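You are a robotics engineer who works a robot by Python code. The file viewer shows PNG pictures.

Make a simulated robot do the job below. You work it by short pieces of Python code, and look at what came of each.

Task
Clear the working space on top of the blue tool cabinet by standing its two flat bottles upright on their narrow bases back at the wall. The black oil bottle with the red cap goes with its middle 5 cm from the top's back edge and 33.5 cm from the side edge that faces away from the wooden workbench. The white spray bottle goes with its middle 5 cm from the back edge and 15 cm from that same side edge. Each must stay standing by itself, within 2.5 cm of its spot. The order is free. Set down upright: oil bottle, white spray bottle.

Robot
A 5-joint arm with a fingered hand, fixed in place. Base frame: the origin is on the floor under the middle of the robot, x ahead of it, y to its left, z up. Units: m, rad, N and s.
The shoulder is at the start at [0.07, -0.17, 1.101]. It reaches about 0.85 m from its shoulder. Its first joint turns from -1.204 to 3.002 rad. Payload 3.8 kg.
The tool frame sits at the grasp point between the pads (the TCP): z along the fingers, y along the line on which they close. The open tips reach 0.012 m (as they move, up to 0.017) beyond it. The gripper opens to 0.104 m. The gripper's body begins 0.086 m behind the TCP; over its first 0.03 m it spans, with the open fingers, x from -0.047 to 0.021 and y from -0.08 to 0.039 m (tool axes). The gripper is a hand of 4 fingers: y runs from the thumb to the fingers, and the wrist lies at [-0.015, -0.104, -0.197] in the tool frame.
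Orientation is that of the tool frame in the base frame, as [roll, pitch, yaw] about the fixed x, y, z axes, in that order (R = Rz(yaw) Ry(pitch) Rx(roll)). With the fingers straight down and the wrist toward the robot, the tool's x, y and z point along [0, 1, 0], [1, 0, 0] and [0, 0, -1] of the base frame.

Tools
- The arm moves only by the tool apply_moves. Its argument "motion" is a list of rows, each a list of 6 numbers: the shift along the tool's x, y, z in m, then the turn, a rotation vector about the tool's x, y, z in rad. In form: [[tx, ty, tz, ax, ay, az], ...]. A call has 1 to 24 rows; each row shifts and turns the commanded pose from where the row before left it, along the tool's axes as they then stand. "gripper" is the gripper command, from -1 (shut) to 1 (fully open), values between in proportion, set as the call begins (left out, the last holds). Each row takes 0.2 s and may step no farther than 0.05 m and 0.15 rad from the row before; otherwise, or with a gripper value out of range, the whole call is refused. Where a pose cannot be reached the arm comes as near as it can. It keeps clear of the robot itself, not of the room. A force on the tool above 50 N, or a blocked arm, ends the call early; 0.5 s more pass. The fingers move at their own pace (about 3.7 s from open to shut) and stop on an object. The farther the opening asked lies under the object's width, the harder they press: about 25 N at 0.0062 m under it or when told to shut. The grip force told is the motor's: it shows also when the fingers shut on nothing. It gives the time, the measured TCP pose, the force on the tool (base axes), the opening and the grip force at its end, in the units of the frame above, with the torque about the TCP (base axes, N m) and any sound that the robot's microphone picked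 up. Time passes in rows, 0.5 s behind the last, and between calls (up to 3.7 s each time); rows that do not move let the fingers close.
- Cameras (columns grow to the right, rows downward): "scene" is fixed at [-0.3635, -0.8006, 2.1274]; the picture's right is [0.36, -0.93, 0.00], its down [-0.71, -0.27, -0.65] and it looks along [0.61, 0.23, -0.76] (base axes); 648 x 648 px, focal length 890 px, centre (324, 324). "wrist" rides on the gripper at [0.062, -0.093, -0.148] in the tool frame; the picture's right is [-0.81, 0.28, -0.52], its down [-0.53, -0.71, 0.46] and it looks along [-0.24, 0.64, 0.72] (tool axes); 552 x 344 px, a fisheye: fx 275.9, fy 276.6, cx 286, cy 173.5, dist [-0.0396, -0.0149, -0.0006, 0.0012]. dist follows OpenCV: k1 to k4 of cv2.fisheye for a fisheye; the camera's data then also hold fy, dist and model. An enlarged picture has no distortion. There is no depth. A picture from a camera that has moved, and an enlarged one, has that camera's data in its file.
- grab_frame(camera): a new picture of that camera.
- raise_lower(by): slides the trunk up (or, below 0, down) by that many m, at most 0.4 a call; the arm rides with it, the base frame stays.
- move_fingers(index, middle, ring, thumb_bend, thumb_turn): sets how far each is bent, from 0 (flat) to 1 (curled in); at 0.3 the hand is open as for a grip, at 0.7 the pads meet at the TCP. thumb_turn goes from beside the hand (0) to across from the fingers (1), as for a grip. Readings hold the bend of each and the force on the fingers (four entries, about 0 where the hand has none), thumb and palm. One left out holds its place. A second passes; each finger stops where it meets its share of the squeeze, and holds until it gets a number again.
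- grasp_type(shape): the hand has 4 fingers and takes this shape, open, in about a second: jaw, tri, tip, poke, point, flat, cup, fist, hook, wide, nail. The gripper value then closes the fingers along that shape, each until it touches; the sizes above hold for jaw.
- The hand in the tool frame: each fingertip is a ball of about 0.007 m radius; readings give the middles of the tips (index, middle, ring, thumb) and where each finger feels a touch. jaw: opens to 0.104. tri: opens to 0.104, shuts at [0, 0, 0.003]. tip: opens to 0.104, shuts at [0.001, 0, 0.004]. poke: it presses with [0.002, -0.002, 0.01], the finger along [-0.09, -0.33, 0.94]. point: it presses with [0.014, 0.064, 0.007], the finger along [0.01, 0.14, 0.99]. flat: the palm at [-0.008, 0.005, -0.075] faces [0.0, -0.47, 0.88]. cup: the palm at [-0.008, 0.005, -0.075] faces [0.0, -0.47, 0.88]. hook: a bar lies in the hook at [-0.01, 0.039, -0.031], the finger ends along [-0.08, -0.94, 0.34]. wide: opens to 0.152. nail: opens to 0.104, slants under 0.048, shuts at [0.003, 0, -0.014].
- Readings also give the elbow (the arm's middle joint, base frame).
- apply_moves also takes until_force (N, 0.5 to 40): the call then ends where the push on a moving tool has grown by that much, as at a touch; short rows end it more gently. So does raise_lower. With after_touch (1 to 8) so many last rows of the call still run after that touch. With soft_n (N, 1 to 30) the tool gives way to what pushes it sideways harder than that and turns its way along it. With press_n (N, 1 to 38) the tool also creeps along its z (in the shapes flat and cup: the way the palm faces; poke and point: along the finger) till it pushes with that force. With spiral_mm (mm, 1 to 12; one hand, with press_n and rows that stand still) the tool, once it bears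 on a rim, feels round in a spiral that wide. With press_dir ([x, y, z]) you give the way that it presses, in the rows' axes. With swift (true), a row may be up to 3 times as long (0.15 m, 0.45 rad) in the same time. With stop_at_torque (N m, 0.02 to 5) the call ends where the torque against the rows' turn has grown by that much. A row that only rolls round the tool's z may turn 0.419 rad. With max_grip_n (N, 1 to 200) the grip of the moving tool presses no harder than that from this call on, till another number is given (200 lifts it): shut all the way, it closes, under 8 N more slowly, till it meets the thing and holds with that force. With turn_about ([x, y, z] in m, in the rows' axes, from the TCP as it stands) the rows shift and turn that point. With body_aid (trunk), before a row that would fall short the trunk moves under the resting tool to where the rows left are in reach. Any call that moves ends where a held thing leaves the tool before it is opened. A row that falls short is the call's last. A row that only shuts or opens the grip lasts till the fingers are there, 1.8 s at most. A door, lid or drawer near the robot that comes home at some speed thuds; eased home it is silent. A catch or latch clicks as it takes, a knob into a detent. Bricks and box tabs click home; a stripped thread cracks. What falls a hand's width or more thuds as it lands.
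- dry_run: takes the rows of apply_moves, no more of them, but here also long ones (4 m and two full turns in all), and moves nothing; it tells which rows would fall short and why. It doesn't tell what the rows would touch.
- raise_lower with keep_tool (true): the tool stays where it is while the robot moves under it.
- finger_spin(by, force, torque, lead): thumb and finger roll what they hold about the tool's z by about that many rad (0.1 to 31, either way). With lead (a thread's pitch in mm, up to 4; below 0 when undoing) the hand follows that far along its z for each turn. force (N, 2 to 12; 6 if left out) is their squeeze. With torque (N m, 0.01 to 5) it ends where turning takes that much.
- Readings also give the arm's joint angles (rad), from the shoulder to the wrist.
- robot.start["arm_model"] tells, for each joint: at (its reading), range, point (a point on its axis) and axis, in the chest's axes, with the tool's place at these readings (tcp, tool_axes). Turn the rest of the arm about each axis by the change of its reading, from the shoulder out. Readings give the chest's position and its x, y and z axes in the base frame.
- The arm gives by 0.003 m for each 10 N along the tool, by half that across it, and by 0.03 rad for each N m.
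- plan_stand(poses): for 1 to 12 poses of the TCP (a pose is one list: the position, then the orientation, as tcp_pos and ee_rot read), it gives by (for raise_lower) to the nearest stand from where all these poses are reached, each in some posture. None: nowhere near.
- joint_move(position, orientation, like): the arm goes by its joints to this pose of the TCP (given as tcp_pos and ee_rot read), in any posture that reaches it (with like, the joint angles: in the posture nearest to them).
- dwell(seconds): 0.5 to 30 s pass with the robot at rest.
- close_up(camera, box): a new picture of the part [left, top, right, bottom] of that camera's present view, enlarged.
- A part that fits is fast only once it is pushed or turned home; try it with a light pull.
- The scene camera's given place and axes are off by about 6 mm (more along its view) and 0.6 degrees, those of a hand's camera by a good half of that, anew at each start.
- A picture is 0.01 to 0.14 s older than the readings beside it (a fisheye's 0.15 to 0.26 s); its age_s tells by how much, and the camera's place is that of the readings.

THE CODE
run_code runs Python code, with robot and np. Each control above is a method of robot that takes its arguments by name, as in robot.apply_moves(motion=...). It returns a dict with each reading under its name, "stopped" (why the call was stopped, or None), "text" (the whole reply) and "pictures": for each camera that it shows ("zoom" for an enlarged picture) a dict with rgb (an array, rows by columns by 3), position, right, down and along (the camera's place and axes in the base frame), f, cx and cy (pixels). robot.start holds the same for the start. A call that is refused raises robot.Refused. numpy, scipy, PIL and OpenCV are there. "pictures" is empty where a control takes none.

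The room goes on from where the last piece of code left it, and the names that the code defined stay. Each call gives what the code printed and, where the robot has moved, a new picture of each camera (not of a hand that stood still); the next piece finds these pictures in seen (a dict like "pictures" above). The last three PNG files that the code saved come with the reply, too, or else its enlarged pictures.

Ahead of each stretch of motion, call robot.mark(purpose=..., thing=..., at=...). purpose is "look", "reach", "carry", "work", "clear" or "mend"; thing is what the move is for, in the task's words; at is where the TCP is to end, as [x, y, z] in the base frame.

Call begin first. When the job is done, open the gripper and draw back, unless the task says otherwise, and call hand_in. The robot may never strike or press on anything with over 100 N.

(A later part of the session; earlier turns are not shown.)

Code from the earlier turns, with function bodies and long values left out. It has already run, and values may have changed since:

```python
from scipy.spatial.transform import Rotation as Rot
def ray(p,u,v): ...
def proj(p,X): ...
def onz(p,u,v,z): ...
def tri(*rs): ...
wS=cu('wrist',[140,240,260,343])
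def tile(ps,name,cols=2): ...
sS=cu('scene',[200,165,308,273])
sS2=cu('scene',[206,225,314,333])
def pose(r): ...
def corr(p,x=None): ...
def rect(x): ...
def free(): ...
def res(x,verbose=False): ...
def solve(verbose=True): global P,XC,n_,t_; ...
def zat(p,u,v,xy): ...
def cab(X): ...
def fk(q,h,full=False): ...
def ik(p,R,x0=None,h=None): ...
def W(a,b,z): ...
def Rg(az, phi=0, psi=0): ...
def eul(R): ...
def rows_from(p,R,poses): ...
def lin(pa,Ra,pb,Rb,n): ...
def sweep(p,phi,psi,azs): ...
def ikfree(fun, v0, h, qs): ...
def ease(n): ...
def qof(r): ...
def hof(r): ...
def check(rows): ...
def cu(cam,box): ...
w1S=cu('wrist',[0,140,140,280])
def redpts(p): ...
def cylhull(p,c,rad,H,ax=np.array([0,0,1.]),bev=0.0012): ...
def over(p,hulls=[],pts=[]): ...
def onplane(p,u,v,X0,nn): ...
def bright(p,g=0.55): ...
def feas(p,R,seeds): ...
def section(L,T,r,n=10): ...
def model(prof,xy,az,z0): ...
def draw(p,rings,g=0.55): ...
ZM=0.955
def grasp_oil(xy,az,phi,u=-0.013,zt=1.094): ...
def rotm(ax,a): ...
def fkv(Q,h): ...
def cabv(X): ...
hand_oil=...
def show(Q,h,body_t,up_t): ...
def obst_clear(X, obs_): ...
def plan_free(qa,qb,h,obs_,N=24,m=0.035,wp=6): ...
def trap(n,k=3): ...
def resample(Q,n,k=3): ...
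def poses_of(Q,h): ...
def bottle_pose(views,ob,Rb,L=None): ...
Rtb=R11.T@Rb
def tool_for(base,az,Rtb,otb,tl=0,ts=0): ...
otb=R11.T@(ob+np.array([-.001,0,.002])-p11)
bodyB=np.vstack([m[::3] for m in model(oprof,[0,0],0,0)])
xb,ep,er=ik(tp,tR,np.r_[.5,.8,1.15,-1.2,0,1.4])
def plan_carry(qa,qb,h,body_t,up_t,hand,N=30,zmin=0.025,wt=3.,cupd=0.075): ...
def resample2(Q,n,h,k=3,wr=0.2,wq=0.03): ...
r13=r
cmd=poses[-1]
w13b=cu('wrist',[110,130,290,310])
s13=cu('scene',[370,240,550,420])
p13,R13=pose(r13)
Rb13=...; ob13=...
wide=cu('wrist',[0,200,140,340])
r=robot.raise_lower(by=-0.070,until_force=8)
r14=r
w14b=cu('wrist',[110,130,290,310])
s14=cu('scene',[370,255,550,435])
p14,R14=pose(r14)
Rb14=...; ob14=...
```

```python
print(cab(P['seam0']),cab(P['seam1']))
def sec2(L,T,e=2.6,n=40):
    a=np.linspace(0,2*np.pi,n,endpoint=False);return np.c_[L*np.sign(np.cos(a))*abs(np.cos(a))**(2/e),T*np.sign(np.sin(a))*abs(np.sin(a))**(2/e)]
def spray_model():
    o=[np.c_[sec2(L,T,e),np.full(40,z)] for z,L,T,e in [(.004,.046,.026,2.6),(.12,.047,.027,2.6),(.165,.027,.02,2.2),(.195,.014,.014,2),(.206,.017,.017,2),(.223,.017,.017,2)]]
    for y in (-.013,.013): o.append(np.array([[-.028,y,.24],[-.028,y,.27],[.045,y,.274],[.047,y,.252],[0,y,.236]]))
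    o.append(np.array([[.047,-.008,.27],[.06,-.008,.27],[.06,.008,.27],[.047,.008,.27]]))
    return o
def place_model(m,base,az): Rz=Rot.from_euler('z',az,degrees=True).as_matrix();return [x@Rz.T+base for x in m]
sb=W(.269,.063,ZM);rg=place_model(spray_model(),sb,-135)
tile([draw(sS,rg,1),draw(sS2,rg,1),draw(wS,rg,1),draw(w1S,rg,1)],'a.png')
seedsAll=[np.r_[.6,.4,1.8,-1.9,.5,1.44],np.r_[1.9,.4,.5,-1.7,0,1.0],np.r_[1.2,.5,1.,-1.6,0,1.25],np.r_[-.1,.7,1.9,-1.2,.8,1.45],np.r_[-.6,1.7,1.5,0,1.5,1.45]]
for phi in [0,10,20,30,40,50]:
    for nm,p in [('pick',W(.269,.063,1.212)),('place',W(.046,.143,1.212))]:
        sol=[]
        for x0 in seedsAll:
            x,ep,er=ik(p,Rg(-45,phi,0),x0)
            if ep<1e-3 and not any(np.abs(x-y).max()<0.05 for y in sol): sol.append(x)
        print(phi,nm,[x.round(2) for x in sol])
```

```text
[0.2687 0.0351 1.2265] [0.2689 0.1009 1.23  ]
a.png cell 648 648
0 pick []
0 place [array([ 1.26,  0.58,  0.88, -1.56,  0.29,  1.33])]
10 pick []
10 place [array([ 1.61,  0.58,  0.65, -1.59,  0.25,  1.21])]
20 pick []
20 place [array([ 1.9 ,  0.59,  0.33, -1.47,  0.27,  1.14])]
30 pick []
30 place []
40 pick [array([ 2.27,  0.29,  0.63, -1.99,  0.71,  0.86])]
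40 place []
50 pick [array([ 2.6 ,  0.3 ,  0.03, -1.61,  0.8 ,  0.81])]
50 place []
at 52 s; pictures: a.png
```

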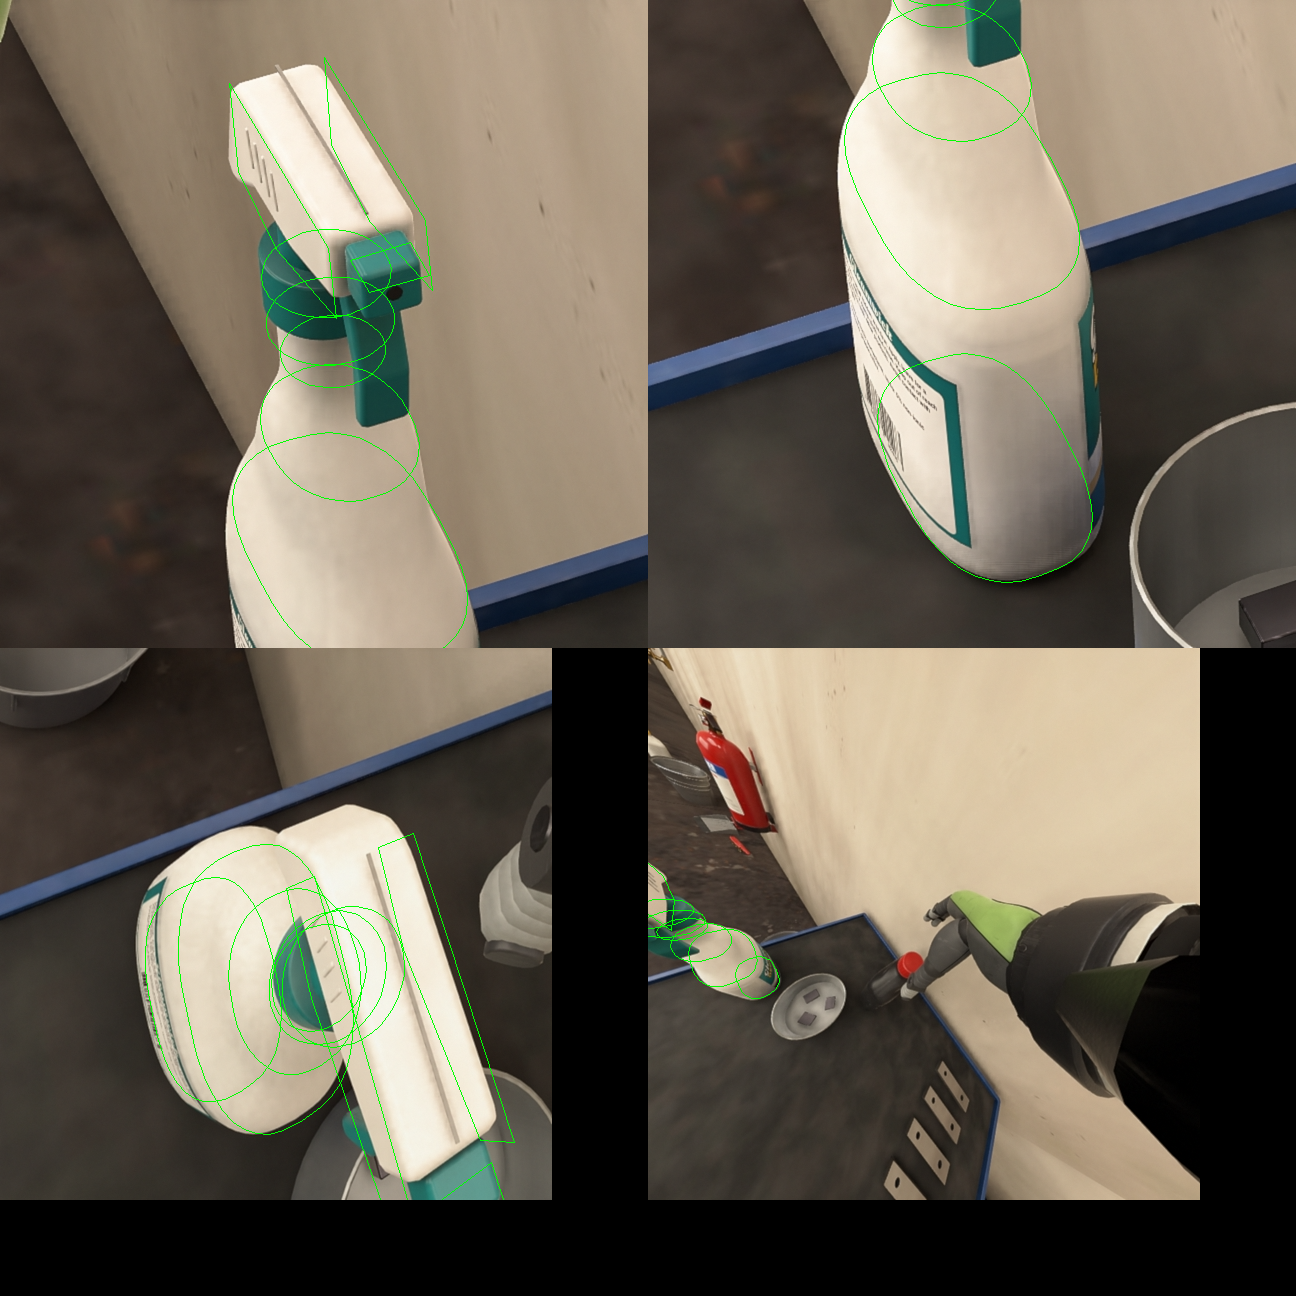

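```python
ps=W(.269,.061,1.215);pd=W(.046,.143,1.215)
for psi in [0,-3,-6,-10]:
  for phi in [-5,0,5,10,15,20]:
    out=[]
    for nm,p in [('pick',ps),('place',pd)]:
        best=[]
        for x0 in seedsAll[:4]:
            x,ep,er=ik(p,Rg(-45,phi,psi),x0)
            if not any(np.abs(x-y[0]).max()<0.05 for y in best): best.append((x,ep,er))
        best.sort(key=lambda y:y[1]);x,ep,er=best[0]
        out.append(f'{nm} {x.round(2)} {ep:.3f} {er:.3f}')
    print(psi,phi,*out)
```

```text
0 -5 pick [ 0.59  0.4   1.89 -2.01  0.59  1.46] 0.019 0.103 place [ 0.98  0.55  0.86 -1.32  0.37  1.49] 0.002 0.010
0 0 pick [ 0.6   0.39  1.92 -2.01  0.64  1.45] 0.011 0.055 place [ 1.26  0.58  0.88 -1.56  0.29  1.34] 0.000 0.000
0 5 pick [ 0.61  0.38  1.94 -2.01  0.68  1.44] 0.002 0.009 place [ 1.44  0.58  0.78 -1.6   0.26  1.26] 0.000 0.000
0 10 pick [ 0.47  0.36  1.95 -1.84  0.78  1.49] 0.006 0.029 place [ 1.61  0.58  0.65 -1.59  0.25  1.21] 0.000 0.000
0 15 pick [ 0.44  0.36  1.98 -1.79  0.85  1.49] 0.013 0.069 place [ 1.75  0.59  0.5  -1.54  0.26  1.17] 0.000 0.000
0 20 pick [ 0.4   0.35  2.01 -1.74  0.91  1.49] 0.021 0.107 place [ 1.9   0.59  0.33 -1.47  0.27  1.14] 0.000 0.000
-3 -5 pick [ 0.59  0.41  1.94 -2.01  0.58  1.44] 0.023 0.116 place [ 0.93  0.56  0.95 -1.32  0.39  1.48] 0.002 0.012
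-3 0 pick [ 0.6   0.4   1.96 -2.01  0.63  1.43] 0.014 0.071 place [ 1.22  0.58  0.96 -1.56  0.3   1.33] 0.000 0.000
-3 5 pick [ 0.61  0.39  1.99 -2.01  0.68  1.42] 0.005 0.027 place [ 1.41  0.58  0.87 -1.61  0.27  1.25] 0.000 0.000
-3 10 pick [ 0.44  0.38  1.98 -1.8   0.8   1.49] 0.001 0.007 place [ 1.57  0.58  0.75 -1.6   0.26  1.2 ] 0.000 0.000
-3 15 pick [ 0.41  0.38  2.   -1.75  0.86  1.49] 0.009 0.045 place [ 1.72  0.58  0.6  -1.57  0.27  1.16] 0.000 0.000
-3 20 pick [ 0.37  0.37  2.03 -1.69  0.94  1.49] 0.016 0.080 place [ 1.86  0.58  0.44 -1.5   0.29  1.13] 0.000 0.000
-6 -5 pick [ 0.6   0.43  1.98 -2.01  0.58  1.43] 0.026 0.129 place [ 0.9   0.57  1.04 -1.34  0.4   1.46] 0.003 0.015
-6 0 pick [ 0.61  0.42  2.   -2.01  0.63  1.42] 0.017 0.086 place [ 1.18  0.59  1.04 -1.56  0.31  1.32] 0.000 0.000
-6 5 pick [ 0.62  0.41  2.02 -2.01  0.68  1.41] 0.009 0.044 place [ 1.38  0.59  0.94 -1.61  0.28  1.24] 0.000 0.000
-6 10 pick [ 0.63  0.4   2.05 -2.01  0.73  1.4 ] 0.001 0.004 place [ 1.54  0.58  0.83 -1.61  0.28  1.19] 0.000 0.000
-6 15 pick [ 0.37  0.4   2.03 -1.71  0.88  1.49] 0.004 0.020 place [ 1.69  0.58  0.7  -1.58  0.28  1.15] 0.000 0.000
-6 20 pick [ 0.34  0.4   2.05 -1.65  0.96  1.49] 0.010 0.053 place [ 1.82  0.58  0.55 -1.53  0.3   1.11] 0.000 0.000
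-10 -5 pick [ 0.61  0.45  2.04 -2.01  0.57  1.41] 0.030 0.146 place [ 0.87  0.59  1.15 -1.36  0.41  1.44] 0.004 0.022
-10 0 pick [ 0.62  0.44  2.05 -2.01  0.62  1.4 ] 0.022 0.105 place [ 1.13  0.6   1.13 -1.54  0.34  1.32] 0.000 0.000
-10 5 pick [ 0.63  0.43  2.07 -2.01  0.67  1.39] 0.014 0.066 place [ 1.33  0.59  1.04 -1.6   0.3   1.23] 0.000 0.000
-10 10 pick [ 0.64  0.42  2.09 -2.01  0.73  1.38] 0.006 0.029 place [ 1.5   0.59  0.93 -1.61  0.29  1.18] 0.000 0.000
-10 15 pick [ 0.46  0.42  2.1  -1.82  0.86  1.43] 0.000 0.000 place [ 1.64  0.58  0.81 -1.59  0.3   1.14] 0.000 0.000
-10 20 pick [ 0.3   0.43  2.08 -1.6   0.99  1.49] 0.003 0.015 place [ 1.77  0.58  0.68 -1.55  0.32  1.1 ] 0.000 0.000
at 52 s; pictures: none, as the robot has not moved
```

```python
robot.mark(purpose='clear',thing='black oil bottle',at=[float(p14[0]),float(p14[1]),1.162])
r=robot.apply_moves(motion=[[0]*6],gripper=0.52);print(r['text']);r15=r
w15b=cu('wrist',[110,130,290,310]);s15=cu('scene',[370,255,550,435])
tile([bright(w15b),bright(s15)],'a.png')
ps=W(.269,.057,1.216)
for psi in [-2,-3,-4,-5]:
    print(psi,ikfree(lambda v:(ps,Rg(-45,v,psi)),8,1.44,np.r_[.55,.38,1.97,-1.92,.73]))
```

```text
time: 54.8
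tcp_pos: [0.5233, -0.6443, 1.0927]
ee_rot: [-3.11, 0.74, 1.193]
wrist_force: [-0.1, -0.1, -0.3]
mean force: [0.26, -0.13, -1.21]
moment: [-0.01, -0.02, 0.0]
gripper_width: 0.081
gripper_force: 0.0
shape: jaw
bend: [0.4, 0.4, 0.4, 0.39, 0.98]
finger forces: [0.0, 0.1, 0.1, 0.1, 0.0, 0.0]
fingertips: [[0.0057, 0.0458, 0.0035], [-0.01, 0.0462, 0.0031], [-0.0287, 0.0476, 0.0015], [0.0004, -0.0472, 0.0029]]
joint angles: [0.522, 0.812, 0.0, 1.293, 0.0, -1.307, -0.099]
elbow: [0.21, -0.4192, 1.1826]
joints allow a turn about the tool's z of: [0.0, 0.0]
trunk travel left (down, up): [-0.823, 0.117]
chest position: [0.0001, -0.0011, 1.3701]
chest axes: [[1.0, 0.0, -0.0002], [0.0, 1.0, 0.0003], [0.0002, -0.0003, 1.0]]
a.png cell 648 648
-2 (array([ 0.5745,  0.3751,  1.9781, -1.9568,  0.7281]), np.float64(8.21636199869346), np.float64(3.036091859636466e-14))
-3 (array([ 0.56  ,  0.3789,  1.9941, -1.939 ,  0.7426]), np.float64(9.027857101921859), np.float64(2.0127337721440997e-10))
-4 (array([ 0.5451,  0.383 ,  2.0098, -1.9204,  0.758 ]), np.float64(9.877705323675437), np.float64(3.38594504923451e-09))
-5 (array([ 0.5298,  0.3873,  2.0253, -1.901 ,  0.7745]), np.float64(10.770039460653061), np.float64(2.0503832189234296e-08))
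at 55 s; pictures: scene, wrist, a.png
```

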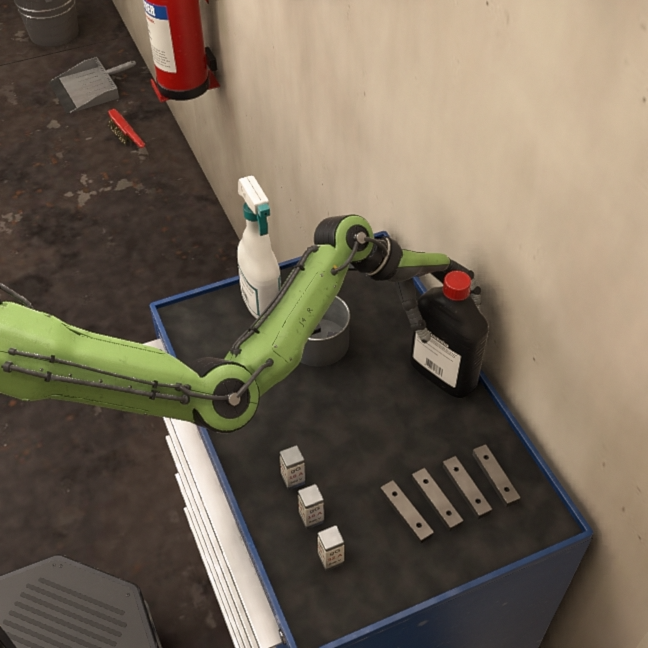

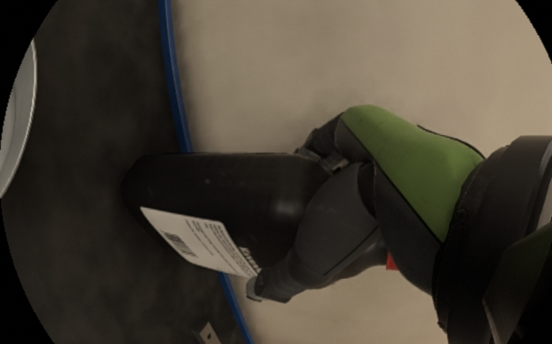

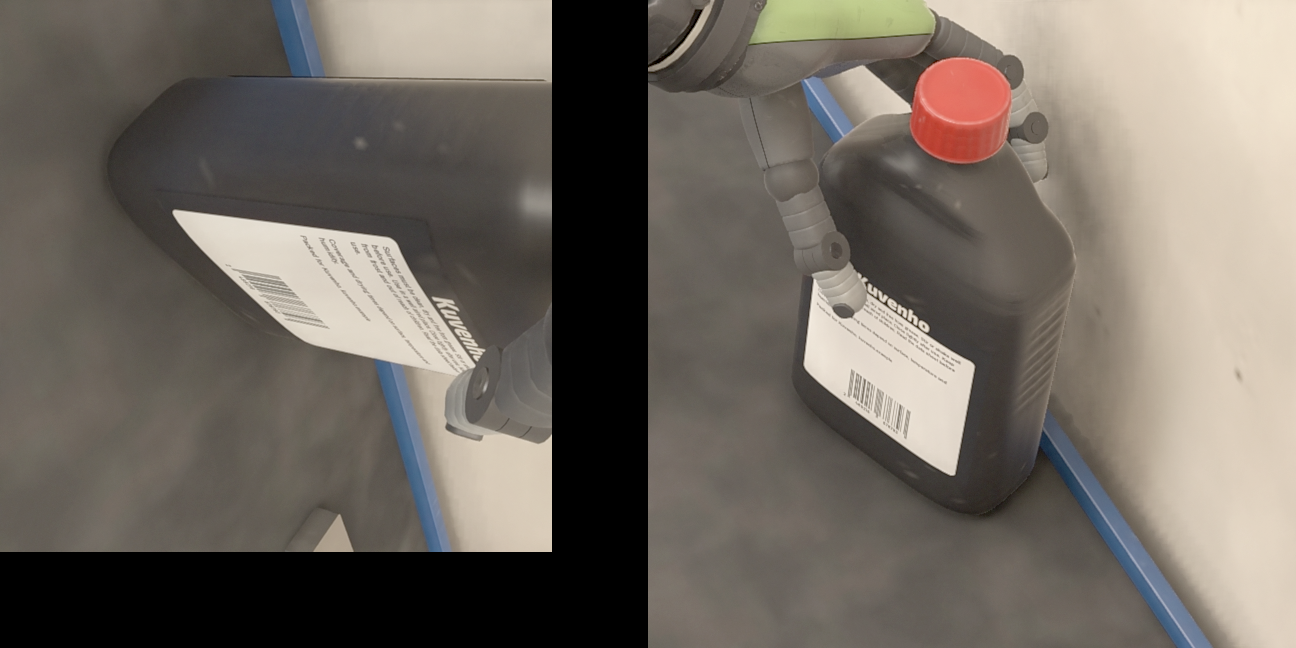

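```python
HAND=np.array([[.006,.046,.004],[-.029,.047,.002],[.008,.045,-.025],[.008,.06,-.035],[-.03,.06,-.035],[0,-.047,.003],[0,-.05,-.025],[0,-.05,-.05],[0,-.05,-.08],[-.04,.03,-.075],[.015,.03,-.075],[-.04,0,-.085],[-.04,-.04,-.11],[-.01,0,-.08],[.062,-.093,-.148],[.08,-.11,-.16],[.075,-.08,-.135],[-.015,-.07,-.15]])
oil2=ob14[:2].copy();e=Rb14[:2,0]
OBoil=[(oil2,.02,1.187)]+[(oil2+u*e,.028,1.135) for u in (-.028,0,.028)]
OBs=[(W(.269,.061+u,0)[:2],.013,1.231) for u in np.arange(-.028,.056,.01)]
OB=OBoil+OBs+[(W(.269,.061,0)[:2],.048,1.11)]
qs,phis,_=ikfree(lambda v:(ps,Rg(-45,v,-3)),8,1.44,np.r_[.55,.38,1.97,-1.92,.73])
Qt=plan_free(xb[:5],qs,1.44,OB,m=0.032,N=24)
```

```text
[ 0.51  0.81  1.3  -1.3  -0.09] [ 0.522 -0.644  1.161] z [-0.28 -0.62 -0.74] elb [ 0.21 -0.42  1.25] clr 0.022 0.111 0.024
[ 0.52  0.79  1.34 -1.33 -0.07] [ 0.532 -0.627  1.165] z [-0.25 -0.6  -0.76] elb [ 0.21 -0.41  1.25] clr 0.024 0.102 0.03
[ 0.53  0.77  1.38 -1.36 -0.05] [ 0.539 -0.609  1.169] z [-0.23 -0.59 -0.78] elb [ 0.22 -0.41  1.24] clr 0.03 0.095 0.037
[ 0.53  0.75  1.42 -1.4  -0.02] [ 0.543 -0.592  1.172] z [-0.22 -0.56 -0.8 ] elb [ 0.22 -0.4   1.24] clr 0.038 0.091 0.045
[ 0.53  0.74  1.46 -1.45  0.01] [ 0.546 -0.576  1.176] z [-0.21 -0.54 -0.82] elb [ 0.22 -0.4   1.24] clr 0.036 0.088 0.055
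[ 0.53  0.72  1.5  -1.5   0.04] [ 0.546 -0.56   1.179] z [-0.2  -0.51 -0.84] elb [ 0.22 -0.39  1.24] clr 0.035 0.086 0.065
[ 0.53  0.71  1.55 -1.55  0.08] [ 0.545 -0.545  1.181] z [-0.19 -0.48 -0.85] elb [ 0.23 -0.39  1.23] clr 0.034 0.086 0.076
[ 0.53  0.7   1.59 -1.59  0.11] [ 0.543 -0.529  1.184] z [-0.19 -0.46 -0.87] elb [ 0.23 -0.39  1.23] clr 0.032 0.087 0.088
[ 0.52  0.68  1.64 -1.64  0.15] [ 0.541 -0.514  1.186] z [-0.18 -0.43 -0.88] elb [ 0.23 -0.38  1.23] clr 0.035 0.089 0.1
[ 0.52  0.67  1.68 -1.69  0.19] [ 0.538 -0.498  1.188] z [-0.18 -0.41 -0.9 ] elb [ 0.23 -0.38  1.22] clr 0.041 0.09 0.113
[ 0.51  0.65  1.73 -1.73  0.22] [ 0.534 -0.483  1.189] z [-0.17 -0.38 -0.91] elb [ 0.23 -0.38  1.22] clr 0.046 0.092 0.125
[ 0.5   0.64  1.77 -1.78  0.26] [ 0.53  -0.468  1.191] z [-0.16 -0.35 -0.92] elb [ 0.23 -0.37  1.22] clr 0.052 0.095 0.138
[ 0.5   0.62  1.82 -1.82  0.29] [ 0.526 -0.454  1.192] z [-0.15 -0.33 -0.93] elb [ 0.23 -0.37  1.21] clr 0.053 0.098 0.151
[ 0.49  0.61  1.86 -1.85  0.33] [ 0.522 -0.439  1.193] z [-0.14 -0.3  -0.94] elb [ 0.23 -0.36  1.21] clr 0.044 0.102 0.164
[ 0.49  0.59  1.9  -1.89  0.37] [ 0.519 -0.425  1.194] z [-0.12 -0.27 -0.96] elb [ 0.23 -0.36  1.21] clr 0.037 0.107 0.176
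[ 0.48  0.57  1.93 -1.92  0.4 ] [ 0.516 -0.411  1.196] z [-0.11 -0.24 -0.96] elb [ 0.23 -0.35  1.2 ] clr 0.033 0.111 0.188
[ 0.48  0.55  1.97 -1.95  0.44] [ 0.514 -0.397  1.197] z [-0.09 -0.21 -0.97] elb [ 0.23 -0.35  1.2 ] clr 0.032 0.116 0.199
[ 0.48  0.53  1.99 -1.97  0.47] [ 0.514 -0.384  1.199] z [-0.07 -0.18 -0.98] elb [ 0.23 -0.34  1.2 ] clr 0.032 0.12 0.209
[ 0.49  0.51  2.01 -1.99  0.51] [ 0.515 -0.372  1.2  ] z [-0.05 -0.14 -0.99] elb [ 0.23 -0.34  1.19] clr 0.03 0.123 0.216
[ 0.5   0.49  2.02 -1.99  0.55] [ 0.519 -0.36   1.203] z [-0.02 -0.11 -0.99] elb [ 0.24 -0.33  1.19] clr 0.03 0.125 0.222
[ 0.51  0.47  2.03 -1.99  0.59] [ 0.525 -0.35   1.205] z [ 0.01 -0.07 -1.  ] elb [ 0.24 -0.32  1.19] clr 0.031 0.127 0.225
[ 0.52  0.45  2.02 -1.98  0.62] [ 0.533 -0.34   1.208] z [ 0.04 -0.04 -1.  ] elb [ 0.25 -0.32  1.19] clr 0.031 0.127 0.227
[ 0.53  0.42  2.02 -1.97  0.66] [ 0.542 -0.33   1.21 ] z [ 0.08  0.   -1.  ] elb [ 0.25 -0.31  1.19] clr 0.032 0.127 0.228
[ 0.55  0.4   2.01 -1.96  0.7 ] [ 0.551 -0.321  1.213] z [ 0.11  0.04 -0.99] elb [ 0.26 -0.3   1.19] clr 0.032 0.127 0.229
[ 0.56  0.38  1.99 -1.94  0.74] [ 0.56  -0.311  1.216] z [ 0.15  0.07 -0.99] elb [ 0.26 -0.29  1.19] clr 0.033 0.127 0.229
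at 55 s; pictures: none, as the robot has not moved
```

```python
cc=np.array([.066,-.10,-.158])
HAND=np.vstack([HAND,cc+0.028*np.vstack([np.eye(3),-np.eye(3),[[.58,-.58,.58],[.7,0,.7],[0,-.7,.7]]])])
Qt=plan_free(xb[:5],qs,1.44,OB,m=0.032,N=24)
p,R,_=fkv(Qt,1.44);dcam=obst_clear(p+R@cc,OB).min();print('camera clearance',dcam)
assert dcam>0.05
robot.mark(purpose='clear',thing='black oil bottle',at=[float(p14[0]),float(p14[1]),1.162])
r=robot.raise_lower(by=0.070);print(r['text']);assert r['stopped'] is None
h=1.44
poses=poses_of(resample2(Qt,20,h),h);rows=rows_from(*cmd,poses)
t=robot.dry_run(motion=rows)['text'];print(t);assert t.startswith('every')
robot.mark(purpose='reach',thing='white spray bottle',at=[float(v) for v in ps])
r=robot.apply_moves(motion=rows);print(r['text']);r16=r;cmd=poses[-1];print(cmd[0],eul(cmd[1]))
w16=cu('wrist',[160,130,340,310]);s16=cu('scene',[190,135,320,265])
tile([w16,s16,draw(w16,rg,1),draw(s16,rg,1)],'a.png')
```

```text
[ 0.51  0.81  1.3  -1.3  -0.09] [ 0.522 -0.644  1.161] z [-0.28 -0.62 -0.74] elb [ 0.21 -0.42  1.25] clr 0.022 0.111 0.024
[ 0.52  0.79  1.34 -1.33 -0.07] [ 0.532 -0.627  1.167] z [-0.25 -0.6  -0.76] elb [ 0.21 -0.41  1.25] clr 0.025 0.104 0.029
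[ 0.54  0.78  1.38 -1.37 -0.05] [ 0.539 -0.611  1.174] z [-0.23 -0.58 -0.78] elb [ 0.22 -0.41  1.25] clr 0.03 0.099 0.036
[ 0.55  0.76  1.42 -1.42 -0.03] [ 0.543 -0.594  1.179] z [-0.22 -0.56 -0.8 ] elb [ 0.22 -0.4   1.24] clr 0.037 0.097 0.044
[ 0.55  0.74  1.46 -1.47  0.01] [ 0.546 -0.579  1.184] z [-0.21 -0.53 -0.82] elb [ 0.23 -0.4   1.24] clr 0.032 0.096 0.053
[ 0.56  0.73  1.5  -1.52  0.04] [ 0.546 -0.563  1.189] z [-0.21 -0.51 -0.84] elb [ 0.23 -0.4   1.24] clr 0.032 0.095 0.063
[ 0.56  0.71  1.54 -1.57  0.07] [ 0.545 -0.548  1.192] z [-0.2  -0.48 -0.85] elb [ 0.23 -0.39  1.24] clr 0.031 0.094 0.074
[ 0.55  0.7   1.59 -1.62  0.11] [ 0.544 -0.532  1.195] z [-0.19 -0.45 -0.87] elb [ 0.23 -0.39  1.24] clr 0.037 0.094 0.085
[ 0.55  0.69  1.63 -1.66  0.14] [ 0.541 -0.517  1.196] z [-0.19 -0.43 -0.88] elb [ 0.23 -0.38  1.23] clr 0.043 0.094 0.098
[ 0.54  0.67  1.68 -1.71  0.18] [ 0.538 -0.501  1.198] z [-0.18 -0.4  -0.9 ] elb [ 0.23 -0.38  1.23] clr 0.048 0.095 0.11
[ 0.53  0.66  1.73 -1.75  0.22] [ 0.534 -0.486  1.199] z [-0.17 -0.38 -0.91] elb [ 0.23 -0.38  1.22] clr 0.054 0.097 0.124
[ 0.52  0.65  1.77 -1.79  0.25] [ 0.53  -0.471  1.199] z [-0.16 -0.35 -0.92] elb [ 0.23 -0.37  1.22] clr 0.06 0.099 0.137
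[ 0.52  0.63  1.82 -1.83  0.29] [ 0.527 -0.456  1.2  ] z [-0.15 -0.33 -0.93] elb [ 0.23 -0.37  1.22] clr 0.056 0.102 0.15
[ 0.51  0.61  1.86 -1.87  0.32] [ 0.523 -0.441  1.201] z [-0.14 -0.3  -0.94] elb [ 0.23 -0.36  1.21] clr 0.046 0.106 0.163
[ 0.5   0.6   1.9  -1.9   0.36] [ 0.519 -0.426  1.201] z [-0.12 -0.27 -0.95] elb [ 0.23 -0.36  1.21] clr 0.039 0.11 0.175
[ 0.5   0.58  1.94 -1.93  0.4 ] [ 0.516 -0.412  1.201] z [-0.1  -0.24 -0.96] elb [ 0.23 -0.35  1.2 ] clr 0.035 0.114 0.187
[ 0.49  0.56  1.97 -1.96  0.43] [ 0.514 -0.398  1.202] z [-0.09 -0.21 -0.97] elb [ 0.23 -0.35  1.2 ] clr 0.033 0.118 0.198
[ 0.49  0.54  2.   -1.98  0.47] [ 0.514 -0.385  1.203] z [-0.07 -0.18 -0.98] elb [ 0.23 -0.34  1.2 ] clr 0.032 0.122 0.208
[ 0.49  0.52  2.02 -1.99  0.51] [ 0.515 -0.372  1.204] z [-0.04 -0.15 -0.99] elb [ 0.24 -0.34  1.19] clr 0.03 0.125 0.216
[ 0.5   0.49  2.03 -2.    0.54] [ 0.519 -0.361  1.205] z [-0.01 -0.11 -0.99] elb [ 0.24 -0.33  1.19] clr 0.03 0.127 0.222
[ 0.51  0.47  2.03 -1.99  0.58] [ 0.525 -0.35   1.207] z [ 0.02 -0.08 -1.  ] elb [ 0.24 -0.32  1.19] clr 0.031 0.128 0.225
[ 0.52  0.45  2.03 -1.99  0.62] [ 0.533 -0.34   1.209] z [ 0.05 -0.04 -1.  ] elb [ 0.25 -0.32  1.19] clr 0.031 0.128 0.227
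[ 0.53  0.43  2.02 -1.97  0.66] [ 0.541 -0.33   1.211] z [ 0.08 -0.   -1.  ] elb [ 0.25 -0.31  1.19] clr 0.032 0.128 0.228
[ 0.55  0.4   2.01 -1.96  0.7 ] [ 0.551 -0.321  1.214] z [ 0.12  0.04 -0.99] elb [ 0.26 -0.3   1.19] clr 0.032 0.127 0.229
[ 0.56  0.38  1.99 -1.94  0.74] [ 0.56  -0.311  1.216] z [ 0.15  0.07 -0.99] elb [ 0.26 -0.29  1.19] clr 0.033 0.127 0.229
camera clearance 0.056676548929862236
time: 56.2
tcp_pos: [0.5235, -0.6434, 1.1625]
ee_rot: [-3.113, 0.741, 1.189]
wrist_force: [0.3, 1.0, -0.2]
moment: [-0.01, 0.0, -0.02]
gripper_width: 0.081
gripper_force: 0.0
shape: jaw
bend: [0.4, 0.4, 0.4, 0.39, 0.98]
finger forces: [0.0, 0.1, 0.0, 0.0, 0.0, 0.1]
fingertips: [[0.0057, 0.0458, 0.0035], [-0.01, 0.0462, 0.0031], [-0.0287, 0.0476, 0.0015], [0.0004, -0.0472, 0.0029]]
joint angles: [0.515, 0.812, 0.0, 1.3, 0.0, -1.309, -0.094]
elbow: [0.2118, -0.4147, 1.253]
trunk travel left (down, up): [-0.893, 0.047]
chest position: [0.0009, -0.0009, 1.4415]
chest axes: [[1.0, 0.0, -0.0001], [0.0, 1.0, 0.0004], [0.0001, -0.0004, 1.0]]
every row is in reach
fingertips at the last pose, as now bent (base frame): [[0.598, -0.339, 1.218], [0.588, -0.351, 1.217], [0.575, -0.364, 1.216], [0.528, -0.276, 1.214]]
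time: 60.6
tcp_pos: [0.5619, -0.3102, 1.2206]
ee_rot: [3.09, -0.156, 0.787]
wrist_force: [0.2, 0.1, 0.0]
moment: [0.02, 0.0, -0.01]
gripper_width: 0.081
gripper_force: 0.1
shape: jaw
bend: [0.4, 0.4, 0.4, 0.39, 0.98]
finger forces: [0.0, 0.1, 0.0, 0.1, 0.1, 0.0]
fingertips: [[0.0057, 0.0458, 0.0035], [-0.01, 0.0462, 0.0031], [-0.0287, 0.0476, 0.0015], [0.0004, -0.0472, 0.0029]]
joint angles: [0.571, 0.377, 0.0, 1.99, 0.0, -1.944, 0.738]
elbow: [0.2647, -0.2977, 1.1927]
joints allow a turn about the tool's z of: [0.0, 0.0]
trunk travel left (down, up): [-0.893, 0.047]
chest position: [0.0007, -0.0006, 1.4415]
chest axes: [[1.0, 0.0, 0.0], [0.0, 1.0, 0.0002], [0.0, -0.0002, 1.0]]
[ 0.5604 -0.3111  1.216 ] [ 3.0892 -0.1576  0.7854]
a.png cell 648 648
at 61 s; pictures: scene, wrist, a.png
```

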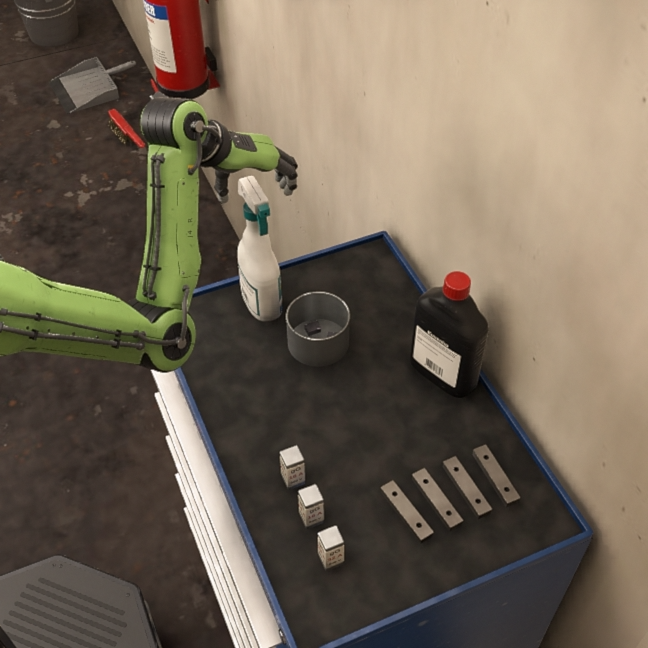

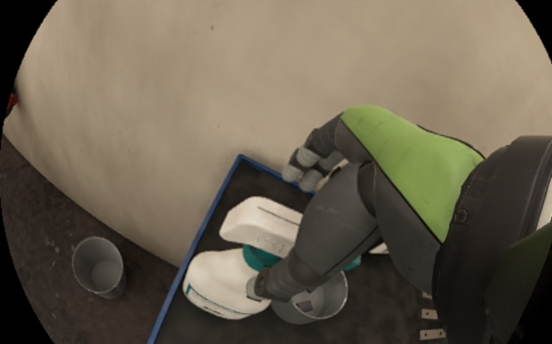

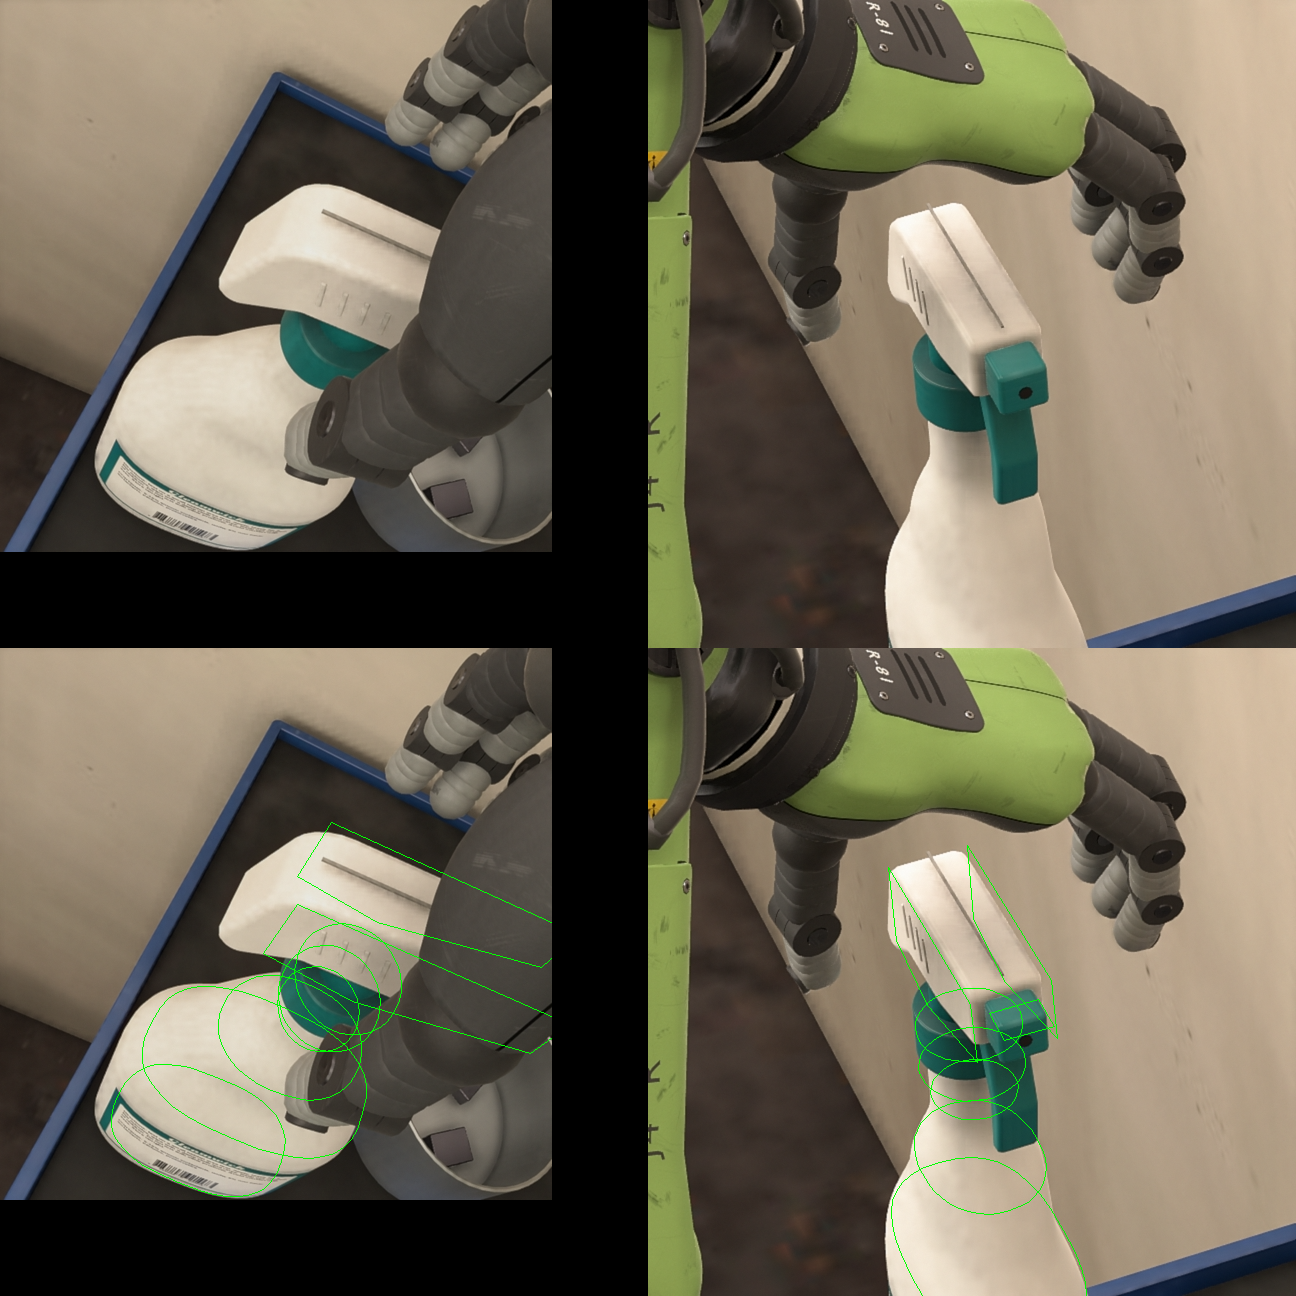

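```python
p16,R16=pose(r16)
print('tips',cabv(p16+np.array(r16['fingertips'])@R16.T),cab(p16))
X,e=tri(ray(corr(w16),322,211),ray(corr(s16),929-648,204));print('seam0',cab(X),e)
for a,b in [((325,284),(903,258)),((321,307),(906,284)),((389,314),(923,298)),((384,335),(927,325))]:
    X,e=tri(ray(corr(w16),*a),ray(corr(s16),b[0]-648,b[1]));print('rib',cab(X),e)
side=W(.269+.012,0,1.2)
for uv in [(219,288),(240,302),(300,313),(385,347),(400,290),(300,255),(250,255)]: print(uv,cab(onplane(w16,*uv,side,n_)))
mid=W(.269,0,1.2)
print('collar',cab(onplane(s16,958-648,357,mid,n_)),cab(onplane(w16,282,330,mid,n_)))
LTL,e1=tri(ray(corr(w16),117,441),ray(corr(wS),160,783-552));print('label TL',cab(LTL),e1)
LTR,e1=tri(ray(corr(w16),309,523),ray(corr(sS2),308,1033-648));print('label TR',cab(LTR),e1)
print('TL on z',cab(onz(corr(w16),117,441,LTR[2])))
```

```text
tips [[0.2227 0.0496 1.2204]
 [0.2223 0.0651 1.2183]
 [0.2211 0.0839 1.2171]
 [0.3156 0.054  1.2154]] [0.2686 0.0553 1.2206]
seam0 [0.2689 0.0361 1.2273] [0.00011724116544383123, 0.00011724116544382975]
rib [0.2812 0.0449 1.2169] [0.00027381659874395385, 0.00027381659874374574]
rib [0.2822 0.0474 1.2082] [0.00017283003973767234, 0.00017283003973747864]
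rib [0.2811 0.063  1.2156] [0.0007383000960995392, 0.0007383000960995178]
rib [0.2817 0.0658 1.2067] [0.0003667377592995835, 0.0003667377592996693]
(219, 288) [0.281  0.0226 1.1916]
(240, 302) [0.281  0.0294 1.1892]
(300, 313) [0.281  0.0445 1.1978]
(385, 347) [0.281  0.0688 1.2003]
(400, 290) [0.281  0.0601 1.2293]
(300, 255) [0.281  0.0356 1.2244]
(250, 255) [0.281  0.0254 1.2145]
collar [0.269  0.0533 1.1779] [0.269  0.047  1.1585]
label TL [0.2946 0.0157 1.0718] [0.0005350910303803122, 0.0005350910303802382]
label TR [0.2883 0.1037 1.0432] [0.0003509553315989323, 0.00035095533159895724]
TL on z [0.2877 0.016  1.0432]
at 61 s; pictures: none, as the robot has not moved
```

```python
robot.mark(purpose='reach',thing='white spray bottle',at=[float(p16[0]),float(p16[1]),1.212])
r=robot.raise_lower(by=-0.008);print(r['tcp_pos'],r['stopped'],r['trunk travel left (down, up)'])
h-=0.008;cmd=(cmd[0]-[0,0,0.008],cmd[1])
assert abs(r['tcp_pos'][2]-1.212)<0.003
r=robot.apply_moves(motion=[[0]*6]*4,gripper=-1);print(r['text']);r17=r
w17=cu('wrist',[160,130,340,310]);s17=cu('scene',[160,135,350,325])
tile([w17,s17],'a.png')
p17,R17=pose(r17);print('tips',cabv(p17+np.array(r17['fingertips'])@R17.T),cab(p17))
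```

```text
[0.5619, -0.3119, 1.2119] None [-0.885, 0.055]
time: 64.8
tcp_pos: [0.5619, -0.3118, 1.2114]
ee_rot: [3.091, -0.159, 0.789]
wrist_force: [-0.9, -1.3, -0.1]
mean force: [0.1, -0.1, 0.26]
moment: [0.0, 0.01, 0.04]
gripper_width: 0.0123
gripper_force: 25.3
shape: jaw
bend: [0.65, 0.66, 0.67, 0.61, 1.0]
finger forces: [14.4, 8.2, 3.4, 0.0, 25.7, 0.0]
fingertips: [[0.0062, 0.0129, 0.0041], [-0.0111, 0.0126, 0.0042], [-0.0283, 0.0125, 0.001], [0.0022, -0.02, 0.0021]]
touch: [[0.0062, 0.0089, 0.004], [-0.0095, 0.0081, 0.0042], [-0.0272, 0.0077, -0.0004], [0.0008, -0.0153, 0.0034]]
joint angles: [0.569, 0.377, 0.0, 1.991, 0.0, -1.943, 0.737]
elbow: [0.2664, -0.2946, 1.1825]
joints allow a turn about the tool's z of: [0.0, 0.0]
trunk travel left (down, up): [-0.885, 0.055]
chest position: [-0.0011, 0.0003, 1.4326]
chest axes: [[1.0, 0.0, 0.0], [0.0, 1.0, 0.0003], [0.0, -0.0003, 1.0]]
a.png cell 648 648
tips [[0.2544 0.0498 1.209 ]
 [0.2547 0.0668 1.2061]
 [0.255  0.0843 1.2066]
 [0.2874 0.0538 1.2087]] [0.2675 0.0564 1.2114]
at 65 s; pictures: scene, wrist, a.png
```

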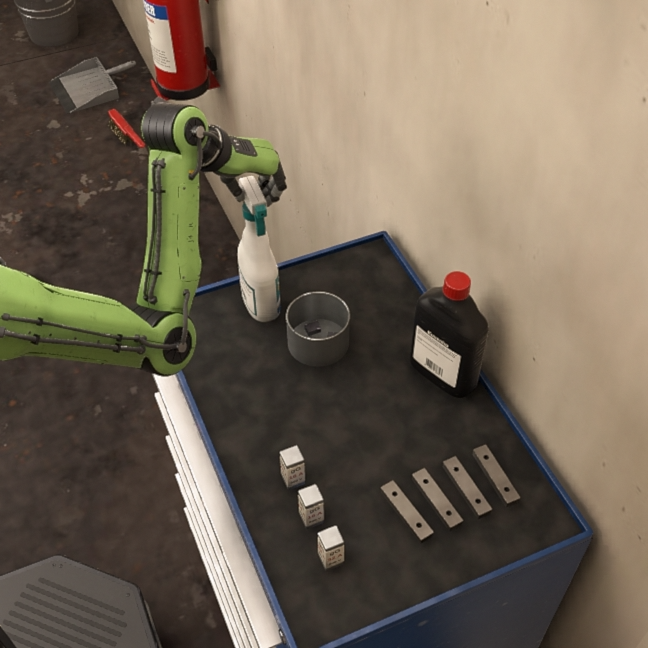

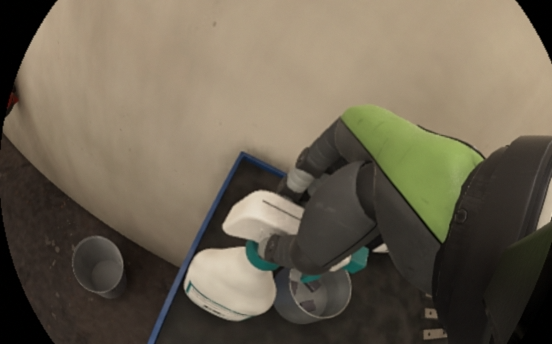

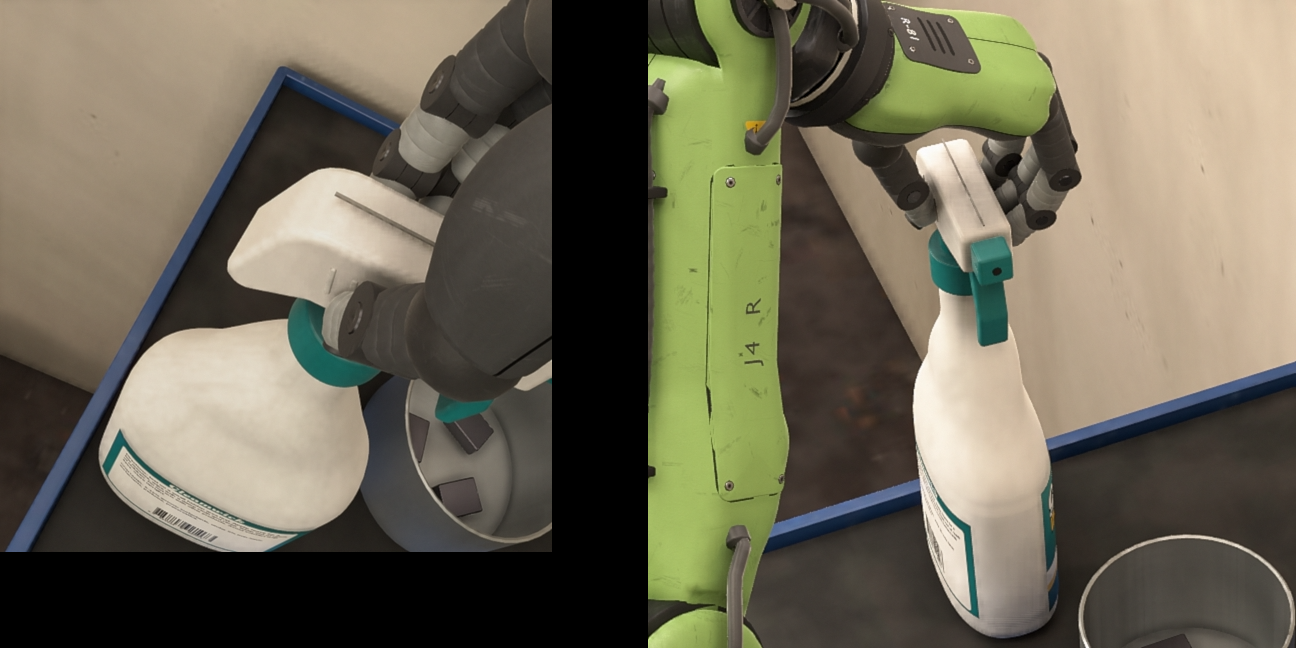

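```python
pd=W(.046,.141,1.211)
robot.mark(purpose='carry',thing='white spray bottle',at=[float(v) for v in pd])
r=robot.raise_lower(by=0.012,until_force=30);print(r['text']);r18=r
h+=0.012;cmd=(cmd[0]+[0,0,0.012],cmd[1])
w18=cu('wrist',[160,130,340,310]);s18=cu('scene',[160,135,350,325])
tile([w18,s18],'a.png')
for az in [-45,-48,-50,-52,-54,-56,-58]:
    print(az,ik(pd,Rg(az,phis,-3),np.r_[1.1,.58,1.,-1.5,.4,1.35]))
```

```text
time: 66.1
tcp_pos: [0.5628, -0.3116, 1.2217]
ee_rot: [3.091, -0.157, 0.786]
wrist_force: [-0.3, -0.3, -7.3]
moment: [0.0, -0.06, -0.01]
gripper_width: 0.0118
gripper_force: 25.3
shape: jaw
bend: [0.65, 0.66, 0.67, 0.61, 1.0]
finger forces: [14.1, 7.5, 2.9, 0.0, 24.4, 0.1]
fingertips: [[0.0058, 0.0134, 0.0056], [-0.0111, 0.0126, 0.0042], [-0.0274, 0.0108, 0.0011], [0.0022, -0.02, 0.0021]]
touch: [[0.0063, 0.0086, 0.0045], [-0.0107, 0.0076, 0.0032], [-0.0274, 0.0058, 0.0], [0.0011, -0.0157, 0.0025]]
joint angles: [0.571, 0.379, 0.0, 1.993, 0.0, -1.948, 0.737]
elbow: [0.2626, -0.2935, 1.1924]
trunk travel left (down, up): [-0.897, 0.043]
chest position: [0.0016, -0.0001, 1.4431]
chest axes: [[1.0, 0.0, -0.0011], [0.0, 1.0, 0.0009], [0.0011, -0.0009, 1.0]]
a.png cell 648 648
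-45 (array([ 1.5404,  0.5813,  0.7723, -1.6052,  0.2682,  1.2058]), np.float64(1.056022979811184e-12), np.float64(3.0193161239141238e-12))
-48 (array([ 1.4609,  0.5853,  0.8477, -1.6163,  0.3354,  1.2266]), np.float64(3.143839002571488e-08), np.float64(9.599009614080338e-08))
-50 (array([ 1.4059,  0.5879,  0.8936, -1.619 ,  0.3823,  1.2426]), np.float64(5.222493832016578e-09), np.float64(1.6496377791704224e-08))
-52 (array([ 1.3485,  0.5904,  0.9358, -1.6173,  0.4314,  1.2606]), np.float64(3.809822376405829e-10), np.float64(1.2289314238752081e-09))
-54 (array([ 1.2881,  0.5925,  0.9742, -1.6103,  0.4832,  1.2811]), np.float64(4.703377633141662e-12), np.float64(1.5698973046522554e-11))
-56 (array([ 1.2232,  0.594 ,  1.0081, -1.5965,  0.5385,  1.3048]), np.float64(1.8324167451367644e-09), np.float64(1.4630700347930814e-09))
-58 (array([ 1.1513,  0.5942,  1.0364, -1.5725,  0.5988,  1.3335]), np.float64(1.8776136333935856e-12), np.float64(1.4626245081891507e-12))
at 66 s; pictures: scene, wrist, a.png
```

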